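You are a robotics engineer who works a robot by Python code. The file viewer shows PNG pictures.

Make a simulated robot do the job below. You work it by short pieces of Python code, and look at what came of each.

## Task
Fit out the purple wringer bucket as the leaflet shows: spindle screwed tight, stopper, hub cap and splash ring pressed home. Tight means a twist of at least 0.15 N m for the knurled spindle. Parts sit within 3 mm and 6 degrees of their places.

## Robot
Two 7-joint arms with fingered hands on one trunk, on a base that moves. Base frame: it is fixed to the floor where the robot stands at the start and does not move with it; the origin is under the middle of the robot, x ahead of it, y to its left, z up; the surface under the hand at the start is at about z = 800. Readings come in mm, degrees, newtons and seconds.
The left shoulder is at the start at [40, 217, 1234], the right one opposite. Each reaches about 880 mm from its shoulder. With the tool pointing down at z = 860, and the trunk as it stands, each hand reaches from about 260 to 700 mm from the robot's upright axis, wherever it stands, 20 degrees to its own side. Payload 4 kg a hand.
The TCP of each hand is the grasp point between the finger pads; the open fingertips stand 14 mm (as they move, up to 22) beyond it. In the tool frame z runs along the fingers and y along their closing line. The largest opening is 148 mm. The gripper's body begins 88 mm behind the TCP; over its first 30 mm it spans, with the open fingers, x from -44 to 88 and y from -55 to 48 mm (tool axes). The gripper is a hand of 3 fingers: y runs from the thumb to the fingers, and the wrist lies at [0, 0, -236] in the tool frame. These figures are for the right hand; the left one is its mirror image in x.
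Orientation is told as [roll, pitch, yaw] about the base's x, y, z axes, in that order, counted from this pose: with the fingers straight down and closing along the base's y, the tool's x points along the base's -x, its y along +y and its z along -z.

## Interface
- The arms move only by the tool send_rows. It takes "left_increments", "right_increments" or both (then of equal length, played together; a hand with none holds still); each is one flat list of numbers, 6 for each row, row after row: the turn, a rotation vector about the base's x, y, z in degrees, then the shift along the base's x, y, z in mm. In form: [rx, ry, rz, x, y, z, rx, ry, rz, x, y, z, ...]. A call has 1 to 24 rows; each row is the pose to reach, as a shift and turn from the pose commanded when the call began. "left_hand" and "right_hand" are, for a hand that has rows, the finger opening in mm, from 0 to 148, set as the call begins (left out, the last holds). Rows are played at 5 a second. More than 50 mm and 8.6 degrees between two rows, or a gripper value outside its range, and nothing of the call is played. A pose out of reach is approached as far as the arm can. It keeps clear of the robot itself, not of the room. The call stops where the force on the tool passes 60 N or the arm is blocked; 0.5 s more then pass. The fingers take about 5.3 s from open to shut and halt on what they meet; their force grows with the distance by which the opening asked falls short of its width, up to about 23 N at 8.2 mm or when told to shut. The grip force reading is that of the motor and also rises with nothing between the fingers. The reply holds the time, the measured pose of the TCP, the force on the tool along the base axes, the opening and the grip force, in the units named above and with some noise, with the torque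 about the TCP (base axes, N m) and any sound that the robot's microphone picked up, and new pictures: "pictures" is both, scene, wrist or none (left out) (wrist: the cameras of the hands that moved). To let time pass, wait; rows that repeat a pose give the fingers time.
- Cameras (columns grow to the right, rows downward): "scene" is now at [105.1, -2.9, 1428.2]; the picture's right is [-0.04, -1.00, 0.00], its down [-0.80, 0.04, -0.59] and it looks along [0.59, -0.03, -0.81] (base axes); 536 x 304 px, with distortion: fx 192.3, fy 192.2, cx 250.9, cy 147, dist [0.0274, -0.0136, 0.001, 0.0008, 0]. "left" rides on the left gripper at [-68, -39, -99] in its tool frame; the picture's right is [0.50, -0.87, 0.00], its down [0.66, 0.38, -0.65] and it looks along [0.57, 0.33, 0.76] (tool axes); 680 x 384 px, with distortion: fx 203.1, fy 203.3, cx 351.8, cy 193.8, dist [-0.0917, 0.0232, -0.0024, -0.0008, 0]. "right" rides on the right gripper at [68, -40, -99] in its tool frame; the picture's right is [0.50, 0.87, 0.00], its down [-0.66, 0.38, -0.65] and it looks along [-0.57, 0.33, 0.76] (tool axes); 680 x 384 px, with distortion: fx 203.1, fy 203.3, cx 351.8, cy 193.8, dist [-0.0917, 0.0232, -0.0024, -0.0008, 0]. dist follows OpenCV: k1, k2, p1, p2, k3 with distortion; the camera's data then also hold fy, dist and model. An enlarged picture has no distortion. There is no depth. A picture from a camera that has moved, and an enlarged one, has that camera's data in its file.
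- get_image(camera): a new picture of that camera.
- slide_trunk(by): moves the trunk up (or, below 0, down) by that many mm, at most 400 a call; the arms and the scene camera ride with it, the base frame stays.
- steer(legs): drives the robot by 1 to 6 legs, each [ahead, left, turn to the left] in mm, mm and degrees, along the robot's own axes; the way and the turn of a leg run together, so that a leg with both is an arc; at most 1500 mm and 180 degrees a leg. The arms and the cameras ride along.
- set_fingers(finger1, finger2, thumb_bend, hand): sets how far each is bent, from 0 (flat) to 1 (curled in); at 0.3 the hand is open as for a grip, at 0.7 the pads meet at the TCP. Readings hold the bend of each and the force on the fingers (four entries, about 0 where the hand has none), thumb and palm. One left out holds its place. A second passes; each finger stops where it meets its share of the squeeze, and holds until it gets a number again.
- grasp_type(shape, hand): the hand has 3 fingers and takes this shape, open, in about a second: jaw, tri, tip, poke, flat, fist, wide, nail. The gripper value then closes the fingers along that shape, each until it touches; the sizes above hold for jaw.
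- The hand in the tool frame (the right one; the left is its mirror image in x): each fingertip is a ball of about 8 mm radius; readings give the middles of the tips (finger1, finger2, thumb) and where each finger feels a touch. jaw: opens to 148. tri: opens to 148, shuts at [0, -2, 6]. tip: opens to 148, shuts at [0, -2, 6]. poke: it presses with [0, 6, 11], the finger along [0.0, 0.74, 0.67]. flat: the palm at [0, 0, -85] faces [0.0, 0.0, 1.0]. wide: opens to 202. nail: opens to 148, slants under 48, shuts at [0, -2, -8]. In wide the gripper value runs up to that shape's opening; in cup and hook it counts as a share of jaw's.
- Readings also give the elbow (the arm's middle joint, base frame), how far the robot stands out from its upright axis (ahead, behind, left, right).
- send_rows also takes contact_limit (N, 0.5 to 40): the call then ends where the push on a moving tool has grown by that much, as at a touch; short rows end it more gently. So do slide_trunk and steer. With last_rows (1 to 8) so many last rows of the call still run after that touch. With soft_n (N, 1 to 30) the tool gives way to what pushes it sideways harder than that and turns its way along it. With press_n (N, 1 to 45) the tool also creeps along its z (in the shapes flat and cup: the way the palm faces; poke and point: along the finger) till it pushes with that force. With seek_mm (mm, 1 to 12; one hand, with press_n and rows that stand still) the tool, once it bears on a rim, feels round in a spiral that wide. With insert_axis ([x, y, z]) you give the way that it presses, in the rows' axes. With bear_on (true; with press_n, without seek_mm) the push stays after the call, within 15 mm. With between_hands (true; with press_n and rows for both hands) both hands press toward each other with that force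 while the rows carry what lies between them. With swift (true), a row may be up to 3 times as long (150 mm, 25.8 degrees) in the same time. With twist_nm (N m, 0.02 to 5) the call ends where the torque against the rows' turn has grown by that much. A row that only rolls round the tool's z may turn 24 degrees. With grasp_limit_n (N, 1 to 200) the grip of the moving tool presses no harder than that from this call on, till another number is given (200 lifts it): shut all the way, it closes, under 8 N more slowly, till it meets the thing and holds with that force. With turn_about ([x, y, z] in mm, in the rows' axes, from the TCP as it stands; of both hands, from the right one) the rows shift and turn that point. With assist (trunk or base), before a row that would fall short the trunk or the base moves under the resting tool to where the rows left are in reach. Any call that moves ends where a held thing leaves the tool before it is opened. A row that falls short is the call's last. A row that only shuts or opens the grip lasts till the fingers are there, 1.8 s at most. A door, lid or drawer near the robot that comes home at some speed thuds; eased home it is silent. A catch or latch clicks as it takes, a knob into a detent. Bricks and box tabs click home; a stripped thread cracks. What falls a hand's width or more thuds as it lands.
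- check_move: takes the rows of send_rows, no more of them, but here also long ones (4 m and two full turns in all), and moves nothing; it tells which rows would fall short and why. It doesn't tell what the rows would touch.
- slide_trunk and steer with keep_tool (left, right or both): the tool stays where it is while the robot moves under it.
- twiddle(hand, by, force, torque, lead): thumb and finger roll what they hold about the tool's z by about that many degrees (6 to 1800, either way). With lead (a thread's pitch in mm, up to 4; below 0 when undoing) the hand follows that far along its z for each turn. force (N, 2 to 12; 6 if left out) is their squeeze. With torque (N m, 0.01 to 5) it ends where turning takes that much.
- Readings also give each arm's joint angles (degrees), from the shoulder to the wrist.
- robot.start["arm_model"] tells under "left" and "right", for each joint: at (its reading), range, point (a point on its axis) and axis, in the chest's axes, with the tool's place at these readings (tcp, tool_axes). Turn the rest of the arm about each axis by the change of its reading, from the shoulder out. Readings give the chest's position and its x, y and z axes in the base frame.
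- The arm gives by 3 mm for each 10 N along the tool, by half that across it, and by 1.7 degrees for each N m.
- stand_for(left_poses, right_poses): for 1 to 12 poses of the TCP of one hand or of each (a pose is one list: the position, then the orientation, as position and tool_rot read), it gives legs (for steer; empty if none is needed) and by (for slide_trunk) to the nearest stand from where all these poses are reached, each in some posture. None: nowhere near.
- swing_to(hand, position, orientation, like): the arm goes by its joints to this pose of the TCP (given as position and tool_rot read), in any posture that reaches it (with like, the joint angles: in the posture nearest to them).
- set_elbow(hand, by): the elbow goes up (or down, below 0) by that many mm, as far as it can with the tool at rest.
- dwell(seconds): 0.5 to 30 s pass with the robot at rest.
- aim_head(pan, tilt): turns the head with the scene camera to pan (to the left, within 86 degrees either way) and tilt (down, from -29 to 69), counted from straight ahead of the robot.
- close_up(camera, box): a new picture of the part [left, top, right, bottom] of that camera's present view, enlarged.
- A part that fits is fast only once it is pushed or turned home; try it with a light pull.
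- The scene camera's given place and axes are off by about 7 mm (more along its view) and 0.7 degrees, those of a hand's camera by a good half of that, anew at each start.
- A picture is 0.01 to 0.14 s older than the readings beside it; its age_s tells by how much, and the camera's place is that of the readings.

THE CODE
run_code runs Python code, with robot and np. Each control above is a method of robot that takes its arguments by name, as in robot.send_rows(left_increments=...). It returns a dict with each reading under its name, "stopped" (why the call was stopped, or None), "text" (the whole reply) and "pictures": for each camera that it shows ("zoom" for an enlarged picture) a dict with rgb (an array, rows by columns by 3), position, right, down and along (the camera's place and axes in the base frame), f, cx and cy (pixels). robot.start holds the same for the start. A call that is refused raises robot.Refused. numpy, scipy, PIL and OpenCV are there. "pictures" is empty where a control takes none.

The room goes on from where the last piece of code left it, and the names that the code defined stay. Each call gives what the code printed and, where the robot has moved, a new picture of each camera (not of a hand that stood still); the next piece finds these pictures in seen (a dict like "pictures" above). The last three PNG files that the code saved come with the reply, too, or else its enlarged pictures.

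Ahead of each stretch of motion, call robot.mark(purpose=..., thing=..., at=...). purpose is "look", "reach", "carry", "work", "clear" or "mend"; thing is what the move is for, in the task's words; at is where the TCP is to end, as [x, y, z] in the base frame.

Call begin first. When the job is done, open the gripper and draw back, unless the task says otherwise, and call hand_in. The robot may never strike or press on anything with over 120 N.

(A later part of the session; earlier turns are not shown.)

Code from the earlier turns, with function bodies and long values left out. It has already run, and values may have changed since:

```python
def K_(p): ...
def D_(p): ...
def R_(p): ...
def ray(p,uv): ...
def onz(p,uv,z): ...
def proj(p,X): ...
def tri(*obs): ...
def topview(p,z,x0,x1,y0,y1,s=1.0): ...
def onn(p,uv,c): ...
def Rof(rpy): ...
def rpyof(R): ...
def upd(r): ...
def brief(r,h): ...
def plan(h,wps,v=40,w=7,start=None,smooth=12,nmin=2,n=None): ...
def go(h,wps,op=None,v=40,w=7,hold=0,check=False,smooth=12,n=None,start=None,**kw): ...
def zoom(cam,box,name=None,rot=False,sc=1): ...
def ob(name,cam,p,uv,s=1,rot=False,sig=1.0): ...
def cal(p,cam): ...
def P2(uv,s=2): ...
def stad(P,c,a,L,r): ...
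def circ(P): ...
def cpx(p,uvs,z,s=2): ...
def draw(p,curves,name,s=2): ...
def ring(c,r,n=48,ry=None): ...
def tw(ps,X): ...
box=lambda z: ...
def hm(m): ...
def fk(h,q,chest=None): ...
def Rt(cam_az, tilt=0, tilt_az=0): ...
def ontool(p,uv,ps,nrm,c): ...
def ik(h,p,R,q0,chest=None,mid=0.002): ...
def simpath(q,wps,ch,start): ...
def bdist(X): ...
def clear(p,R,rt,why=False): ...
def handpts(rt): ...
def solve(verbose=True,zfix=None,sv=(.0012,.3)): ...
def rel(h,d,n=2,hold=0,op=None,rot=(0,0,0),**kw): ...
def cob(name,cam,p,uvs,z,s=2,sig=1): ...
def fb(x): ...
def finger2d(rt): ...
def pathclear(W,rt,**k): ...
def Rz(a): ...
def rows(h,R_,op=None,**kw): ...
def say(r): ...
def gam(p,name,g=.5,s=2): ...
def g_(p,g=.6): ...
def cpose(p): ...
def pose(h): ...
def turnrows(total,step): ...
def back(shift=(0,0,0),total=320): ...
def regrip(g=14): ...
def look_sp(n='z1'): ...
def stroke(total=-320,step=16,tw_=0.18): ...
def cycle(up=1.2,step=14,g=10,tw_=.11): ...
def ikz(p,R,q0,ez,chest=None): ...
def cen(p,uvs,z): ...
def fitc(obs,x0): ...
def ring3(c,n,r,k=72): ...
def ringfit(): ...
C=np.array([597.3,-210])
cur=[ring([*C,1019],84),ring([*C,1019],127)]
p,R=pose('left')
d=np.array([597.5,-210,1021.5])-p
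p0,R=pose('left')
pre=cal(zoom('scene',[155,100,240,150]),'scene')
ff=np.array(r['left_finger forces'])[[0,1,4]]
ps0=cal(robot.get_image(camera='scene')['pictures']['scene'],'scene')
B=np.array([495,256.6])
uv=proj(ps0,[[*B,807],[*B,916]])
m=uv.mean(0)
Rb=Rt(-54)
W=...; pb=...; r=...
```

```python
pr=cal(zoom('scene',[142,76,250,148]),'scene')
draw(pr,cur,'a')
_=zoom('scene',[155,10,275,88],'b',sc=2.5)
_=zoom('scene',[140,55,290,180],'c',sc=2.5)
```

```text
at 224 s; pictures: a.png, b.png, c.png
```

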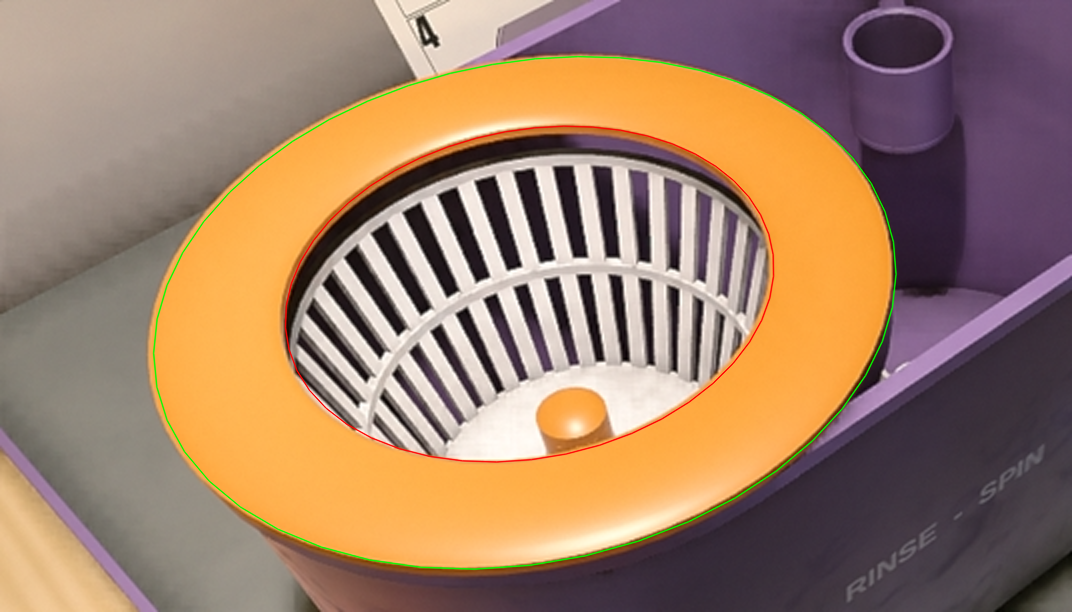

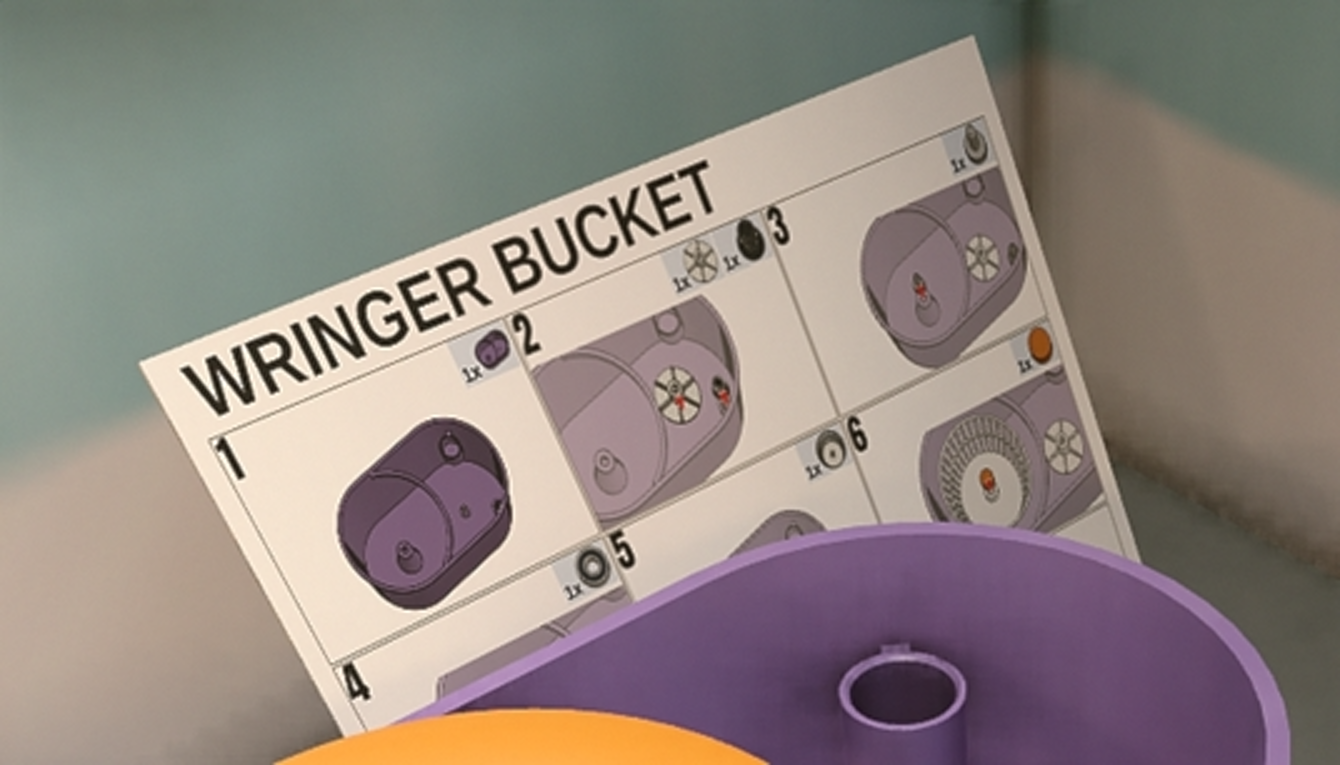

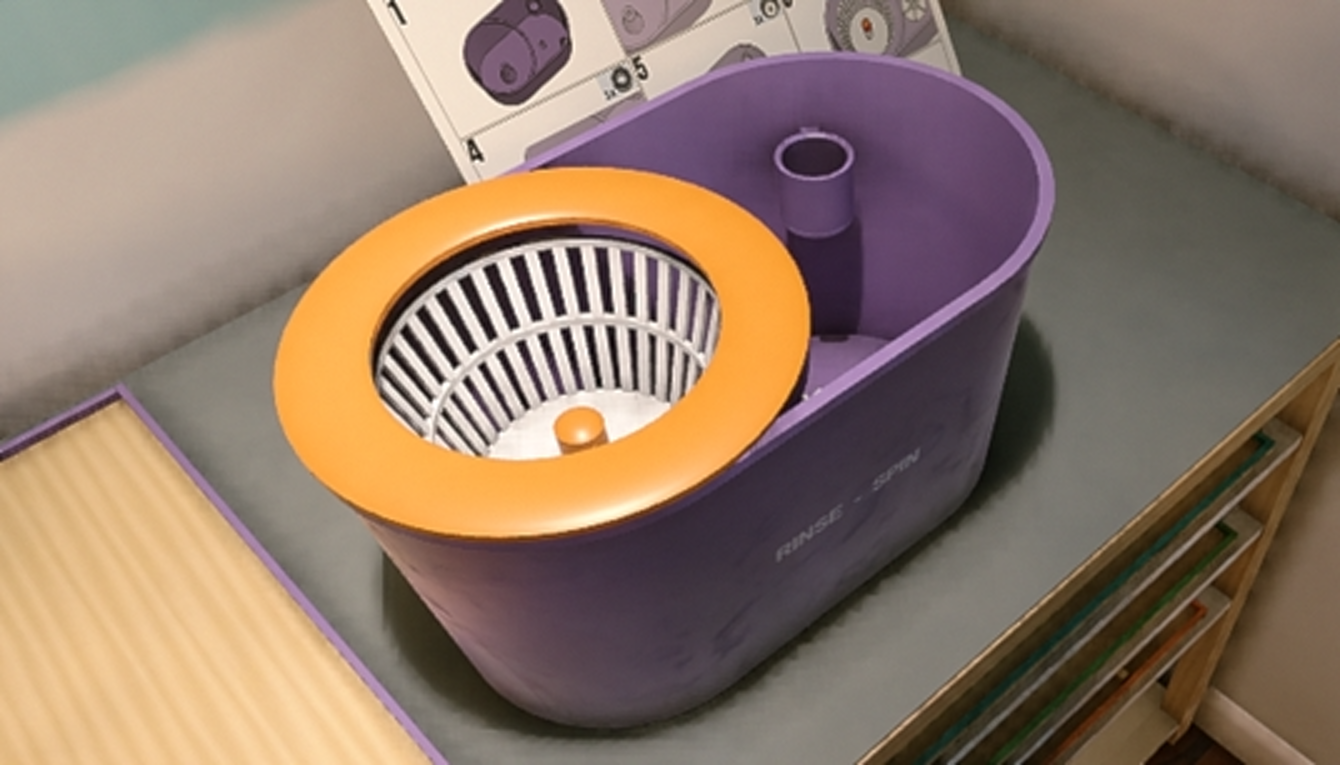

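```python
pb=cal(zoom('left',[275,88,435,178],'a',sc=2),'left')
pq=cal(zoom('scene',[5,198,93,248],'b',sc=2),'scene')
```

```text
at 224 s; pictures: a.png, b.png
```

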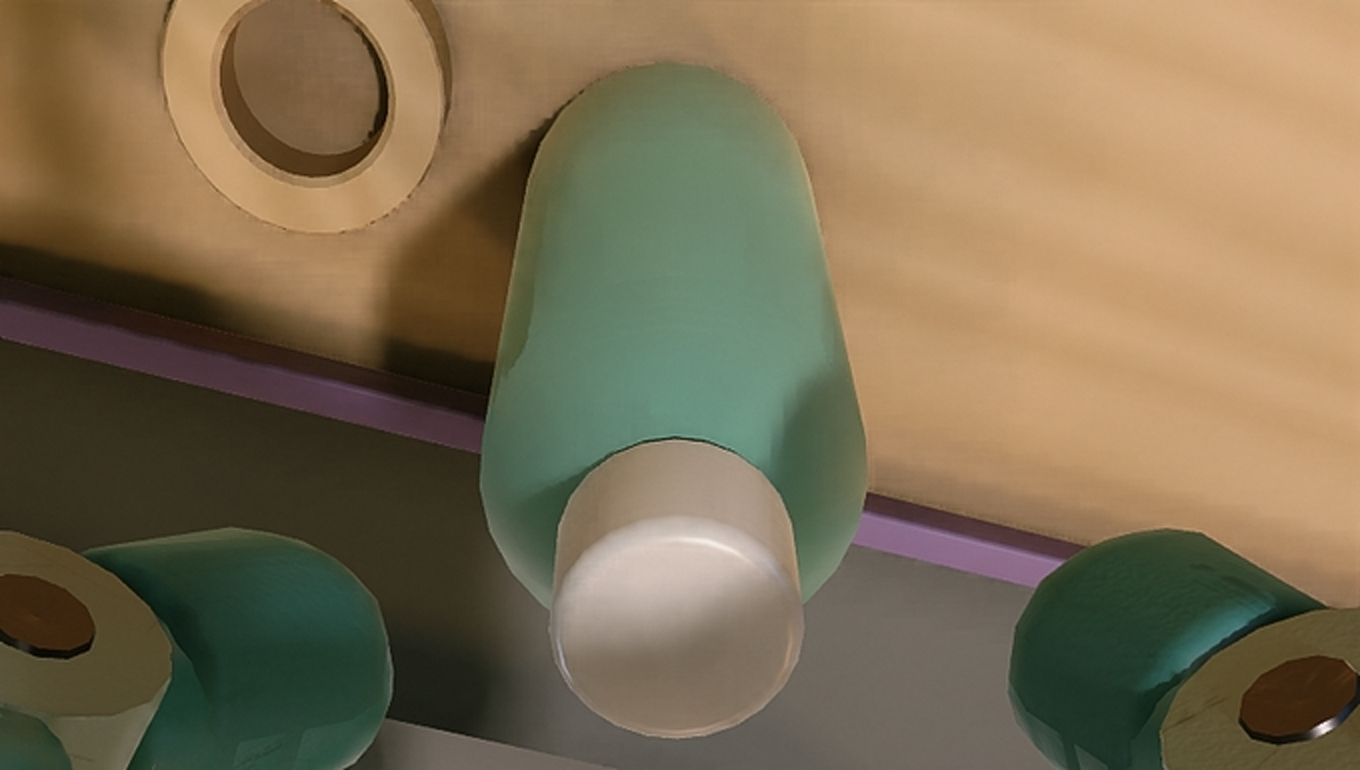

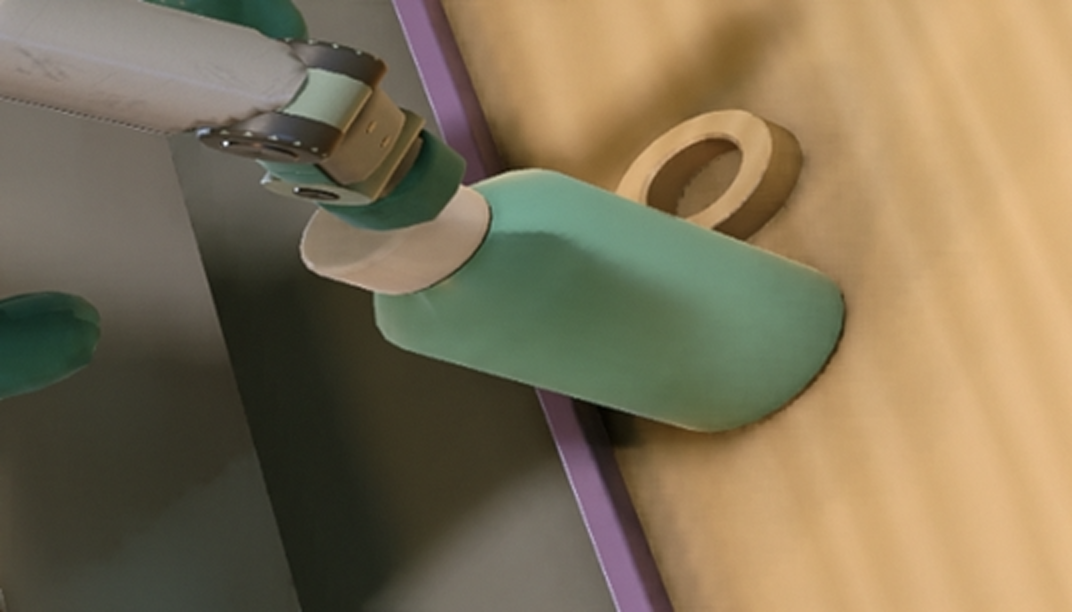

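```python
for z in (807,809):
    print('base',z,cpx(pb,[(541,143),(560,112),(600,80),(640,65),(675,62),(715,70),(760,97),(790,130),(802,160)],z))
    print(' scene',cpx(pq,[(838,285),(845,305),(836,345),(812,382),(775,413),(735,429),(700,431)],z))
for z in (910,913,916):
    print('cap',z,cpx(pb,[(551,625),(560,668),(600,715),(675,738),(750,717),(793,672),(803,625)],z))
for z in (895,898,901):
    print('capbot',z,cpx(pb,[(572,487),(610,454),(675,438),(740,454),(778,487)],z), cpx(pq,[(485,199),(491,220),(472,256),(440,282),(400,294)],z))
for z in (884,887,890):
    print('sh',z,cpx(pb,[(481,480),(492,535),(520,580),(548,605),(808,597),(838,562),(860,520),(866,470)],z))
```

```text
base 807 (array([496.1 , 255.23,  19.77]), array([-0.1,  0.1, -0. , -0. ,  0. , -0. , -0.1,  0.2, -0.1]))
 scene (array([496.54, 256.22,  19.67]), array([ 0.1, -0. , -0.2,  0.1,  0.2, -0.1, -0. ]))
base 809 (array([496.5, 254.7,  19.6]), array([-0.1,  0.1, -0. , -0. ,  0. , -0. , -0.1,  0.2, -0.1]))
 scene (array([495.37, 254.78,  19.6 ]), array([ 0.1, -0. , -0.2,  0.1,  0.2, -0.1, -0. ]))
cap 910 (array([493.75, 258.23,  11.77]), array([ 0.1, -0.1, -0. ,  0. , -0. ,  0. , -0. ]))
cap 913 (array([494.87, 256.76,  11.5 ]), array([ 0.1, -0.1, -0. ,  0. , -0. ,  0. , -0. ]))
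cap 916 (array([496.  , 255.29,  11.24]), array([ 0.1, -0. , -0. ,  0. , -0. ,  0. , -0. ]))
capbot 895 (array([493.92, 258.24,  12.42]), array([-0.,  0., -0.,  0.,  0.])) (array([500.11, 260.73,  11.1 ]), array([-0.,  0., -0.,  0., -0.]))
capbot 898 (array([494.92, 256.91,  12.17]), array([-0.,  0., -0.,  0.,  0.])) (array([498.05, 258.19,  11.04]), array([-0.,  0., -0.,  0., -0.]))
capbot 901 (array([495.93, 255.59,  11.93]), array([-0.,  0., -0.,  0.,  0.])) (array([495.99, 255.65,  10.97]), array([-0.,  0., -0.,  0., -0.]))
sh 884 (array([495.18, 256.44,  20.14]), array([-0.1,  0.1,  0.1, -0.1,  0. , -0. ,  0.1, -0.1]))
sh 887 (array([496.1 , 255.24,  19.76]), array([-0. ,  0.1,  0.1, -0.1,  0. , -0. ,  0.1, -0.1]))
sh 890 (array([497.01, 254.04,  19.39]), array([-0. ,  0.1,  0.1, -0.1,  0. , -0. ,  0.1, -0.1]))
at 224 s; pictures: none, as the robot has not moved
```

```python
B=np.array([496.1,255.3])
robot.mark(purpose='reach',thing='bottle',at=[496.1,255.3,916.5])
p,R=pose('left');d=np.array([*B,916.5])-p
r=rows('left',[np.r_[0,0,0,d*f] for f in (.3,.65,.9,1)],op=40)
p,R=pose('left');print(p,rpyof(R));print((np.array(r['left_fingertips'])@R.T+p).round(1))
if np.linalg.norm(p[:2]-B)<2 and abs(p[2]-916.5)<2.5:
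    r=rows('left',[[0]*6]*2,op=0,grasp_limit_n=15)
    p,R=pose('left');print(p,rpyof(R));print((np.array(r['left_touch'])@R.T+p).round(1))
pb=cal(zoom('left',[265,100,445,235],'a',sc=2),'left')
```

```text
t 225.2 stopped: None {'position': [497.9, 255.8, 919.8], 'tool_rot': [0.0, 0.0, -23.9], 'contact_force': [-0.5, -0.5, -0.3], 'torque': [-0.04, -0.02, 0.02], 'finger_gap': 40.7, 'gripper_force': 0.0, 'finger forces': [0.0, 0.1, 0.0, 0.1, 0.0, 0.0], 'fingertips': [[-23.6, 14.3, 5.6], [23.9, 14.7, 6.4], [-0.2, -28.3, 6.0]], 'joint angles': [75.8, 100.5, -92.6, 116.3, -121.0, 87.8, -101.3]}
  | left_elbow: [264.7, 399.5, 1237.6]
  | left joints allow a turn about the tool's z of: [70.0, -280.0]
[496.32 255.21 920.01] [ -0.08  -0.11 -23.95]
[[523.7 258.7 914.4]
 [480.5 278.3 913.5]
 [485.  229.3 914.1]]
at 225 s; pictures: scene, left, a.png
```

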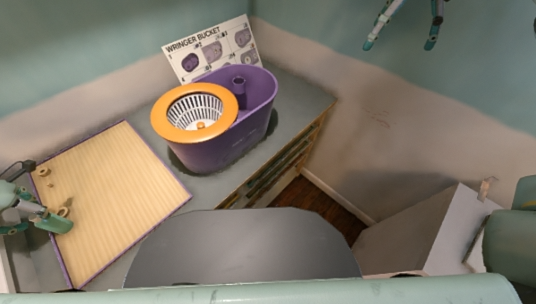

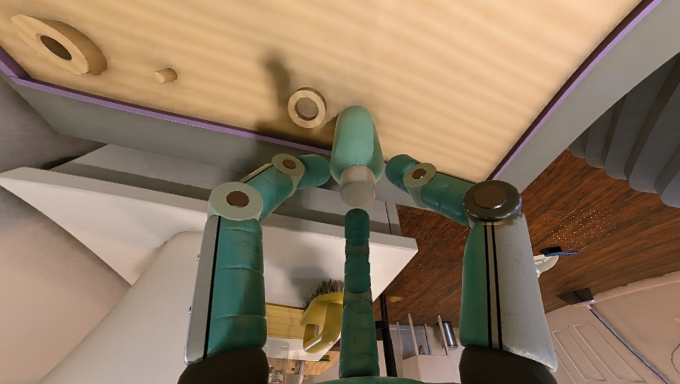

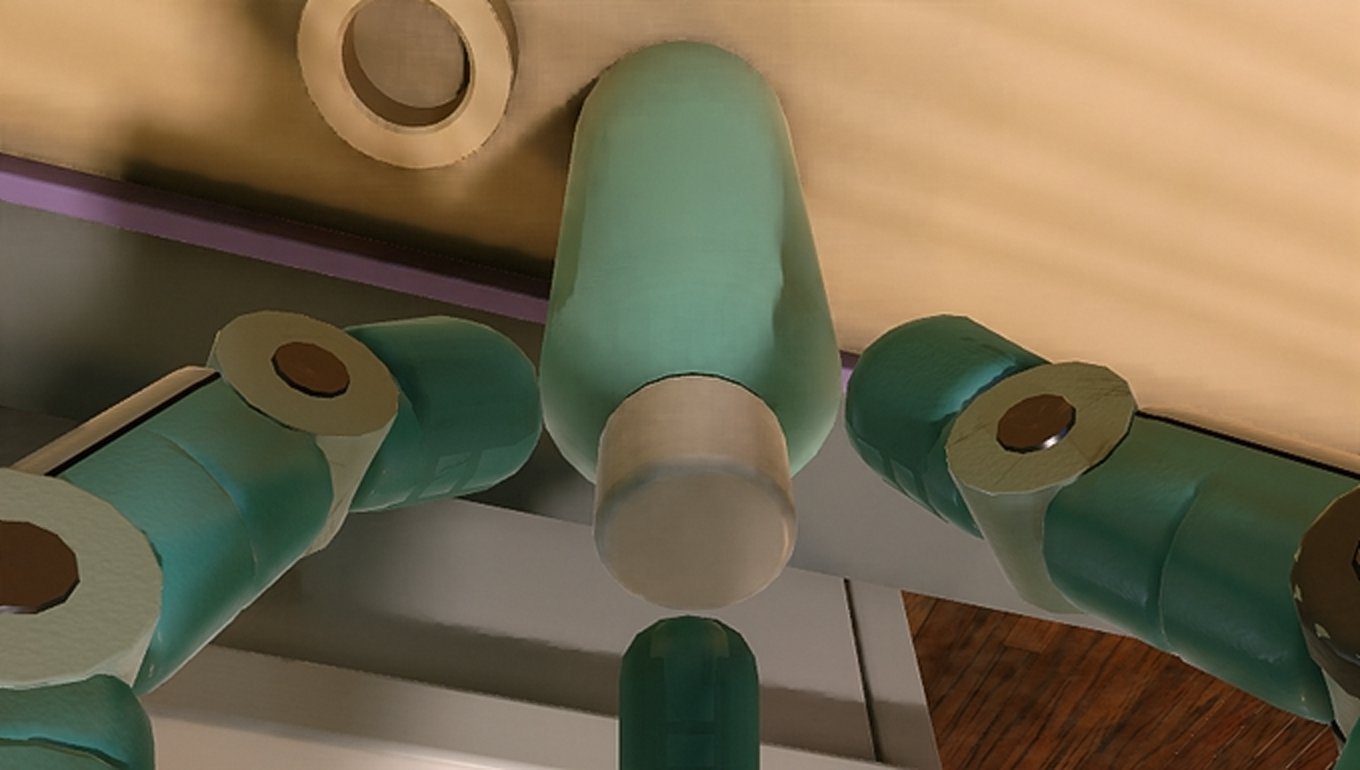

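```python
r=rows('left',[[0,0,0,0,0,-6]]*3,op=0,grasp_limit_n=15)
p,R=pose('left');print(p,rpyof(R));print((np.array(r['left_touch'])@R.T+p).round(1))
pb=cal(zoom('left',[265,100,445,235]),'left')
draw(pb,[ring([*B,807],19.7),ring([*B,887],19.7),ring([*B,916],11.3)],'a')
pg,Rgr=p,R
```

```text
t 226.5 stopped: None {'position': [494.5, 256.2, 914.4], 'tool_rot': [0.0, 0.0, -23.9], 'contact_force': [-0.2, -0.2, -0.4], 'torque': [-0.02, 0.02, 0.04], 'finger_gap': 19.3, 'gripper_force': 15.1, 'finger forces': [2.7, 2.6, 0.0, 0.0, 2.2, 0.0], 'fingertips': [[-14.9, 9.1, 6.4], [16.3, 9.0, 6.2], [-0.4, -17.4, 5.9]], 'joint angles': [75.4, 100.4, -93.4, 116.3, -120.9, 86.4, -100.6]}
  | left_mean force: [0.06, 0.1, 0.28]
  | left_touch: [[-8.9, 5.9, 6.3], [11.0, 6.6, 6.0], [0.0, -11.3, 5.8]]
  | left_elbow: [266.5, 396.7, 1235.9]
  | left joints allow a turn about the tool's z of: [70.0, -280.0]
[496.08 255.7  913.55] [ -0.06  -0.1  -24.  ]
[[506.6 257.5 907.3]
 [488.7 266.2 907.5]
 [491.5 245.4 907.8]]
at 226 s; pictures: scene, left, a.png
```

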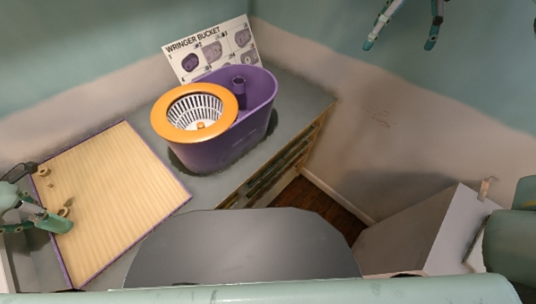

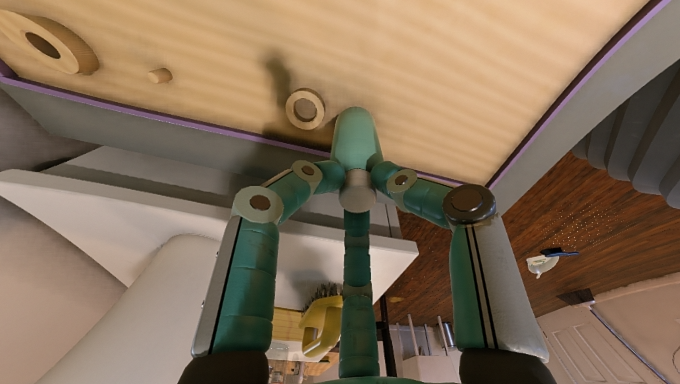

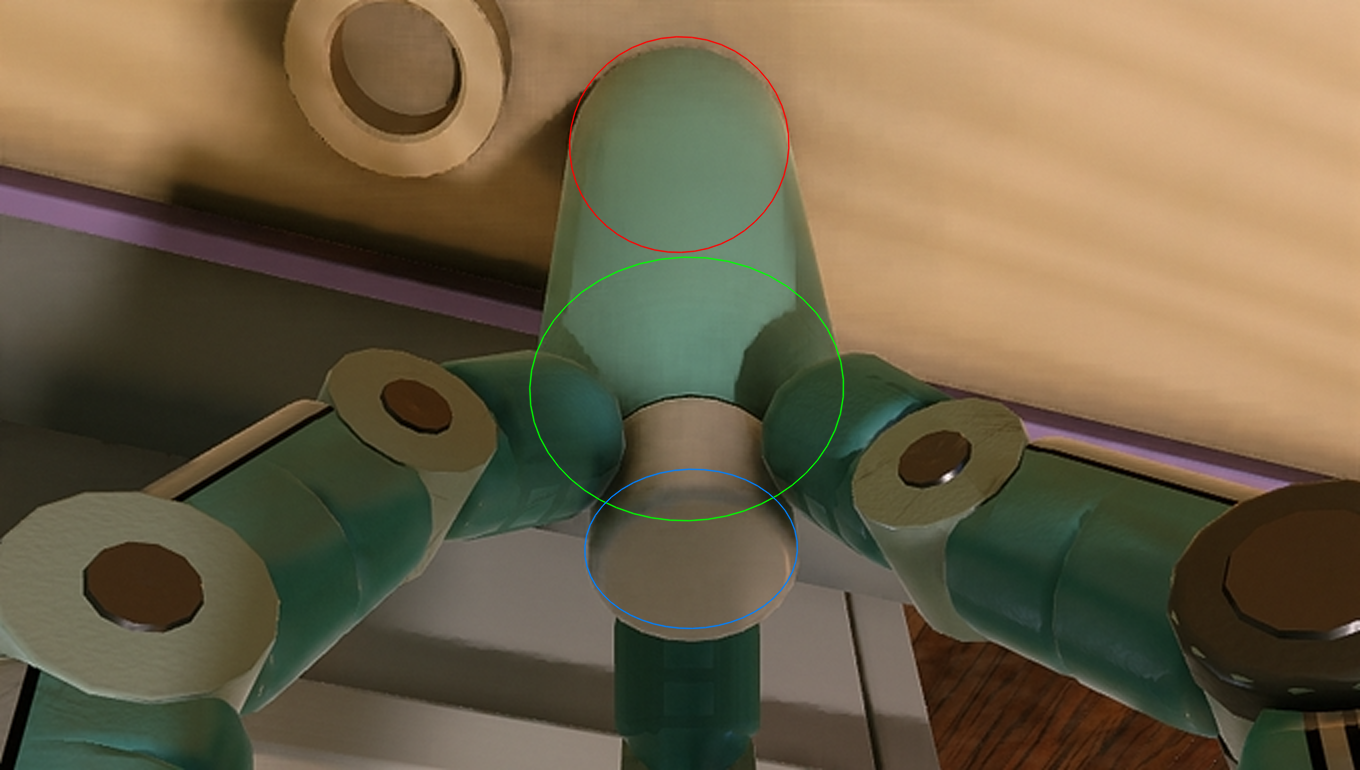

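```python
ps0=cal(robot.get_image(camera='scene')['pictures']['scene'],'scene')
O=np.array([45.2,-141.9])
for uv in ((130,121),(150,111),(290,72),(335,98)):
    X=onz(ps0,uv,800);print(uv,X.round(),((X[:2]-O)@[.938,.346]).round())
for z in (600,750,900,1050): print('box top',z,onz(ps0,(458,183),z).round(),onz(ps0,(487,180),z).round())
W=[([*B,975],None),([560,140,1110],None),([635,0,1152],None)]
go('left',W,check=True,v=30,smooth=30)
_=zoom('scene',[340,120,536,290],'a',sc=2)
```

```text
(130, 121) [887.  55. 800.] 857.0
(150, 111) [916. -32. 800.] 855.0
(290, 72) [ 924. -773.  800.] 606.0
(335, 98) [ 649. -860.  800.] 318.0
box top 600 [  107. -1215.   600.] [   61. -1356.   600.]
box top 750 [  113. -1026.   750.] [   76. -1141.   750.]
box top 900 [ 119. -837.  900.] [  90. -927.  900.]
box top 1050 [ 125. -648. 1050.] [ 104. -712. 1050.]
every row is in reach
left fingertips at the last pose, as now bent (base frame): [[652.0, 4.0, 1147.0], [624.0, 16.0, 1147.0], [627.0, -15.0, 1147.0]]
at 226 s; pictures: scene, a.png
```

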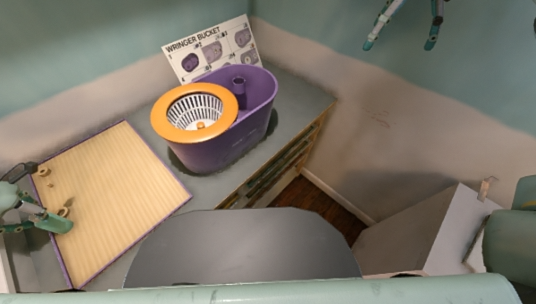

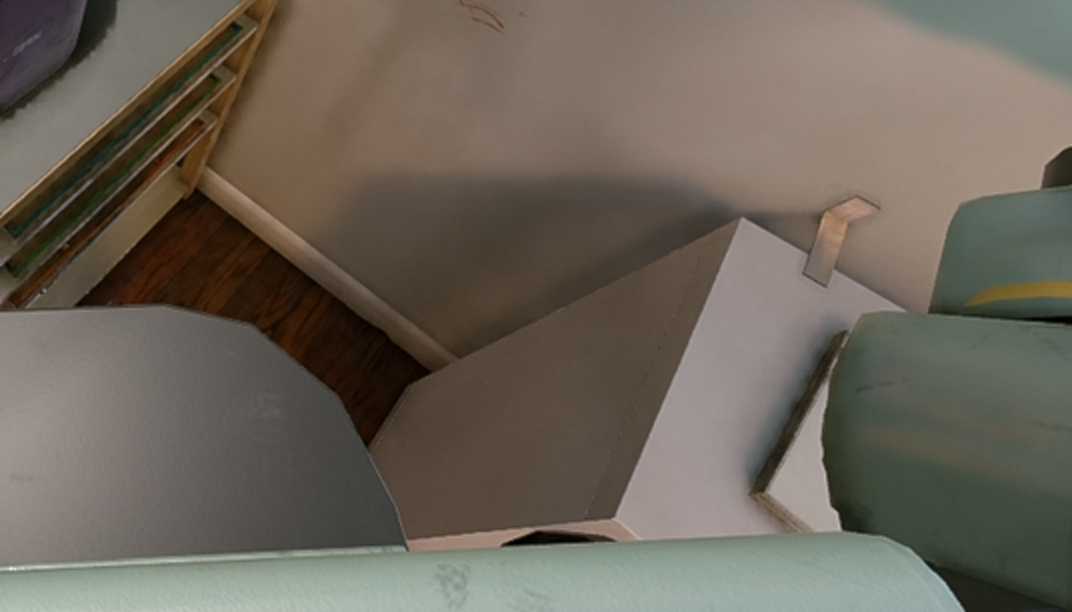

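```python
robot.mark(purpose='carry',thing='bottle',at=[733.6,-400.5,1033])
r=go('left',W,v=30,smooth=30,grasp_limit_n=200);say(r)
p,R=pose('left');print(p,rpyof(R))
Bt=Rgr.T@(np.array([*B,807])-pg);Ct=Rgr.T@(np.array([*B,916])-pg)
pb=cal(zoom('left',[265,100,445,235]),'left')
draw(pb,[ring(p+R@Bt,19.7),ring(p+R@Ct,11.3)],'a');
```

```text
t 230.4 stopped: None {'position': [633.4, -0.1, 1151.8], 'tool_rot': [0.0, 0.0, -23.9], 'contact_force': [-0.2, -0.2, -0.7], 'torque': [-0.02, 0.0, 0.05], 'finger_gap': 21.3, 'gripper_force': 23.3, 'finger forces': [19.2, 20.7, 0.1, 0.0, 20.0, 0.0], 'fingertips': [[-12.7, 8.6, 4.6], [14.4, 8.7, 5.4], [0.4, -16.1, 4.1]], 'joint angles': [105.3, 54.1, -83.1, 92.1, -133.6, 139.4, -105.5]}
  | left_touch: [[-8.5, 5.3, 4.9], [11.2, 5.9, 5.3], [0.4, -11.6, 4.9]]
  | left_elbow: [479.5, 218.7, 1297.0]
  | left joints allow a turn about the tool's z of: [70.0, -290.0]
[ 635.01    0.08 1152.34] [ -0.04  -0.2  -23.78]
at 230 s; pictures: scene, left, a.png
```

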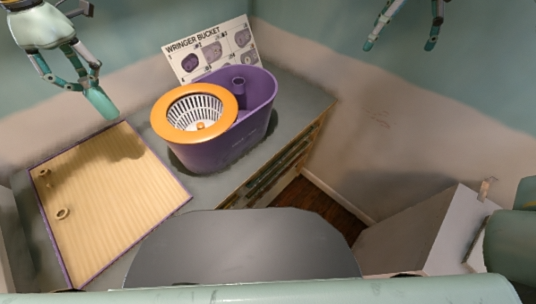

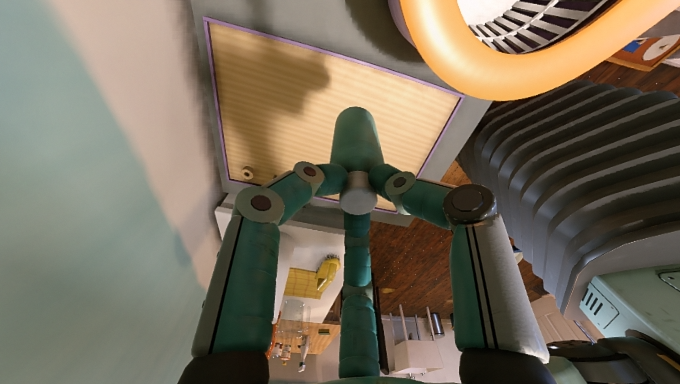

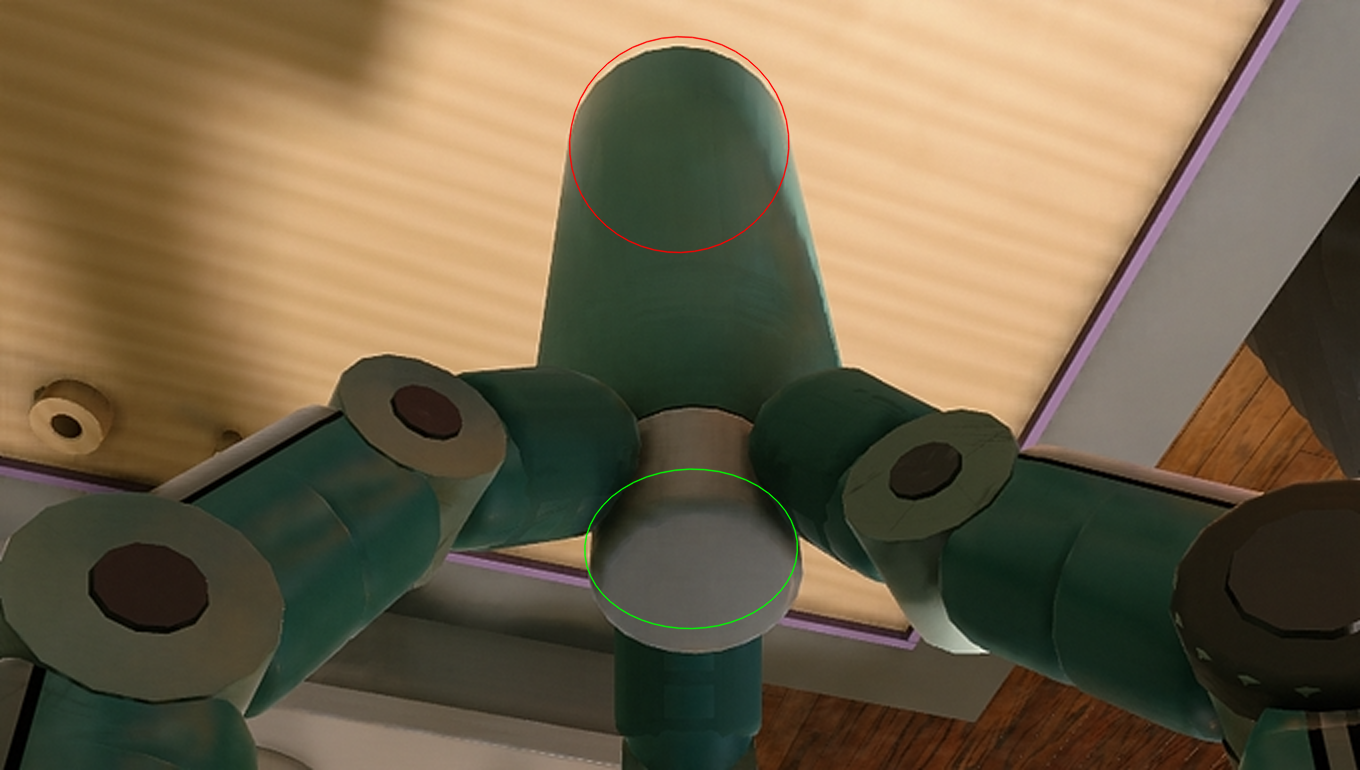

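```python
print([j['range'] for j in robot.start['arm_model']['left']['joints']] if isinstance(robot.start['arm_model']['left'],dict) and 'joints' in robot.start['arm_model']['left'] else robot.start['arm_model']['left'])
r=upd(robot.steer(legs=[[0,0,-30]]));brief(r,'left');say(r);print(r['robot x, y, heading'])
p,R=pose('left');print(p,rpyof(R))
H=np.array([733.6,-400.5])
W=[([*H+[-12,6],1146],None),([*H,1125],None),([*H,1096],None)]
go('left',W,check=True,v=25,smooth=10)
go('left',W+[([*H,1030],None)],check=True,v=25,smooth=10)
pl=cal(robot.get_image(camera='left')['pictures']['left'],'left')
m=proj(pl,[[*H,975]])[0];print(m)
ph=cal(zoom('left',[m[0]-57,m[1]-32,m[0]+57,m[1]+32]),'left')
draw(ph,[ring([*H,975],20.4),ring([*H,975],24.5)],'a');
```

```text
{'at': [113.57, 43.59, -94.4, 94.9, -115.71, 124.7, -81.37], 'range': [[-66.0, 170.0], [-23.0, 147.0], [-147.0, 147.0], [2.0, 144.0], [-164.0, 164.0], [-164.0, 164.0], [-172.0, 172.0]], 'point': [[34.3, 145.9, 1.1], [34.3, 216.0, 1.1], [106.9, 291.5, 33.2], [296.1, 446.1, 114.3], [371.0, 395.7, 139.8], [484.5, 248.6, 174.0], [485.0, 248.6, 119.0]], 'axis': [[0.0, -1.0, -0.0004], [-0.4041, -0.0004, 0.9147], [-0.6625, -0.6894, -0.293], [0.3545, 0.056, -0.9334], [-0.6008, 0.7785, -0.1815], [0.1253, 0.8561, 0.5014], [-0.0083, -0.0002, 1.0]], 'slides': [False, False, False, False, False, False, False], 'tcp': [486.5, 248.7, -61.6], 'tool_axes': [[-1.0, -0.0005, -0.0083], [-0.0005, 1.0, 0.0002], [0.0083, 0.0002, -1.0]]}
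t 232.1 stopped: None {'position': [626.5, -307.3, 1153.4], 'tool_rot': [0.2, 0.0, -53.3], 'contact_force': [0.2, -0.9, -1.2], 'torque': [0.02, 0.0, -0.01], 'finger_gap': 21.3, 'gripper_force': 22.4, 'finger forces': [19.2, 20.8, 0.0, 0.1, 20.1, 0.1], 'fingertips': [[-12.7, 8.6, 4.6], [14.4, 8.7, 5.4], [0.4, -16.1, 4.1]], 'joint angles': [105.3, 54.0, -83.2, 91.9, -133.7, 139.4, -105.6]}
  | left_touch: [[-8.5, 6.4, 5.4], [11.2, 6.1, 5.1], [1.3, -10.8, 4.2]]
  | left_elbow: [601.2, -41.3, 1298.5]
[48.7, -141.2, -51.2]
[ 627.51 -307.08 1153.66] [  0.12  -0.01 -53.35]
every row is in reach
left fingertips at the last pose, as now bent (base frame): [[749.0, -405.0, 1089.0], [733.0, -382.0, 1089.0], [722.0, -409.0, 1089.0]]
every row is in reach
left fingertips at the last pose, as now bent (base frame): [[749.0, -405.0, 1023.0], [733.0, -382.0, 1023.0], [722.0, -409.0, 1023.0]]
[260.1   -2.13]
Traceback (most recent call last):
  File "code120", line 10, in <module>
    ph=cal(zoom('left',[m[0]-57,m[1]-32,m[0]+57,m[1]+32]),'left')
           ~~~~^^^^^^^^^^^^^^^^^^^^^^^^^^^^^^^^^^^^^^^^^^
  File "code9", line 4, in zoom
    r=robot.close_up(camera=cam,box=[float(b) for b in box])
Refused: -34.129438383353886 is not a number from 0 to 384
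at 232 s; pictures: scene, right, left
```

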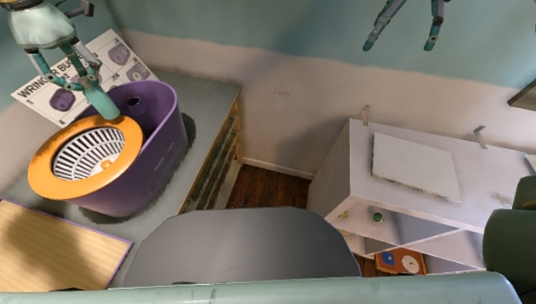

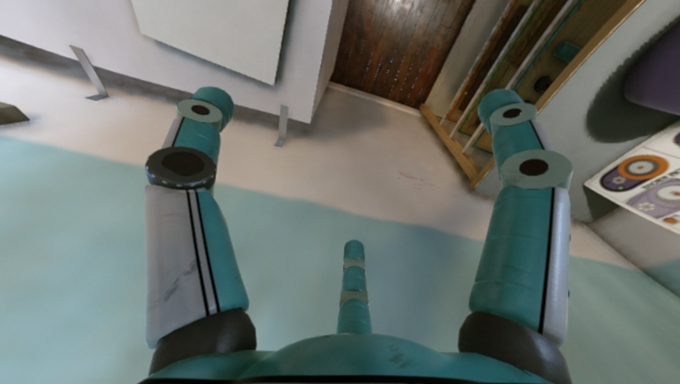

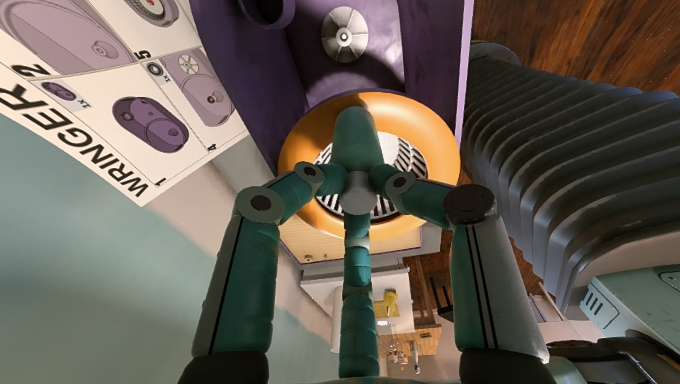

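```python
ph=cal(zoom('left',[210,0,330,60]),'left')
draw(ph,[ring([*H,975],20.4),ring([*H,975],24.5)],'a');
pq=cal(zoom('scene',[80,75,170,127]),'scene')
draw(pq,[ring([*H,975],20.4),ring([*H,975],24.5),ring(p+R@Bt,19.7),ring([*C,1019],127)],'b');
```

```text
at 232 s; pictures: a.png, b.png
```

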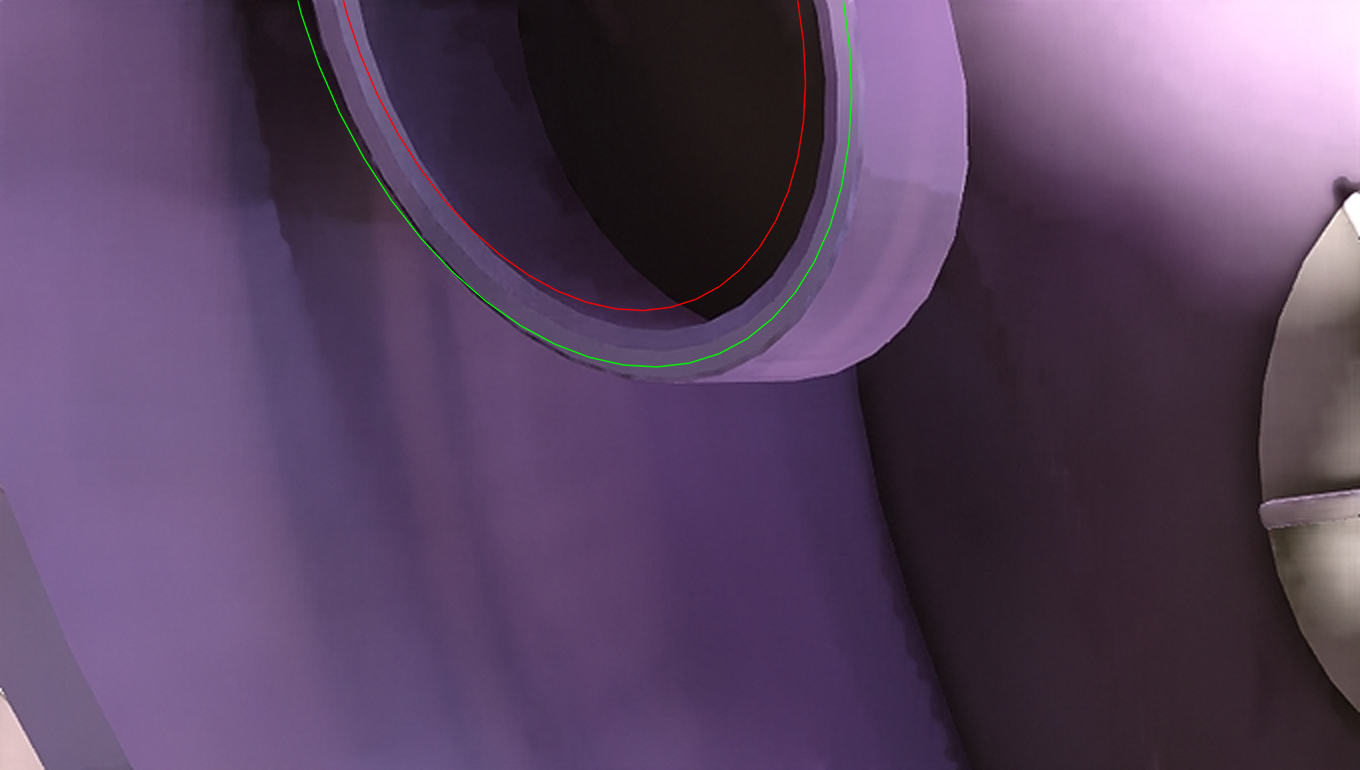

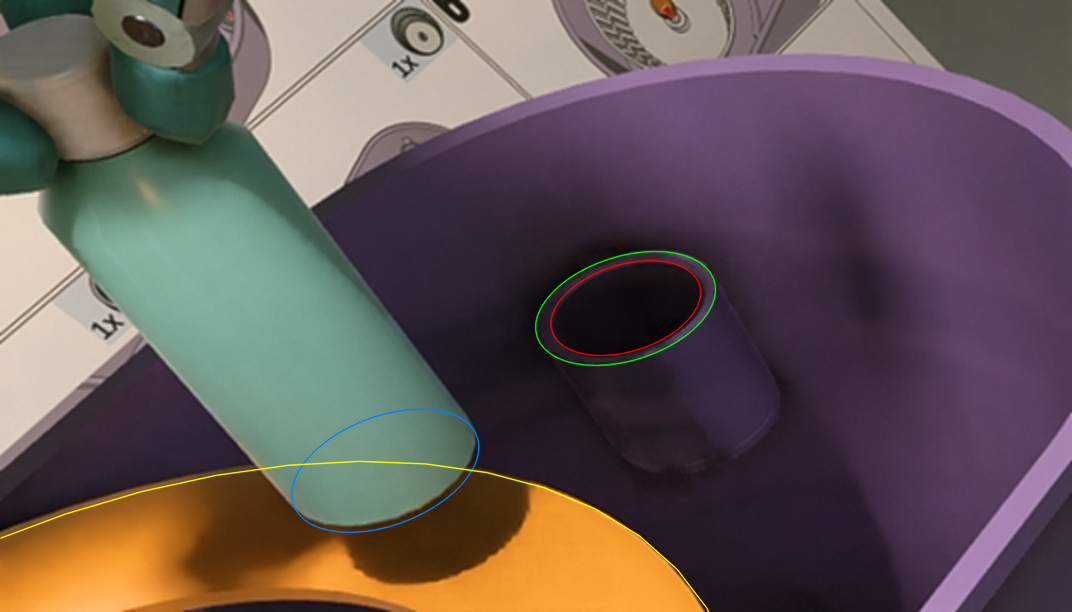

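```python
print(cpx(ph,[(312,2),(345,105),(400,205),(480,295),(590,366),(690,381),(770,345),(835,262),(862,150),(858,5)],975))
H=np.array([732.8,-400.4])
robot.mark(purpose='carry',thing='bottle',at=[732.8,-400.4,1032])
R0=Rof([0,0,-53.3])
W=[([680,-353,1148],R0),([*H+[-3,2],1114],None),([*H,1091],None)]
r=go('left',W,v=25,smooth=12);say(r)
p,R=pose('left');print(p,rpyof(R))
Bt=Bt-[0,0,2]
def look_h():
    global ph,pq,p,R
    p,R=pose('left')
    ph=cal(zoom('left',[298,80,412,145]),'left')
    gam(ph,'a',.6)
    pq=cal(zoom('scene',[85,72,175,124]),'scene')
    gam(pq,'b',.6)
look_h()
```

```text
(array([ 732.33, -399.61,   24.48]), array([-0.1,  0.1,  0.1, -0.1,  0. ,  0.2, -0.1, -0. , -0.2,  0.2]))
t 235.3 stopped: None {'position': [732.9, -399.7, 1090.6], 'tool_rot': [0.0, 0.0, -53.3], 'contact_force': [0.2, 0.3, -1.0], 'torque': [-0.01, 0.0, 0.01], 'finger_gap': 21.3, 'gripper_force': 23.7, 'finger forces': [19.1, 21.0, 0.0, 0.0, 19.7, 0.1], 'fingertips': [[-12.7, 8.6, 4.6], [14.4, 8.7, 5.4], [0.4, -16.1, 4.1]], 'joint angles': [99.1, 34.9, -88.6, 46.9, -132.3, 123.8, -123.2]}
  | left_touch: [[-8.4, 6.3, 5.0], [10.4, 5.7, 5.4], [0.1, -11.2, 4.6]]
  | left_elbow: [578.8, -164.4, 1283.4]
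  | left joints allow a turn about the tool's z of: [50.0, -310.0]
[ 733.5  -400.73 1088.8 ] [-0.14 -0.06 -0.02]
at 235 s; pictures: scene, left, a.png, b.png
```

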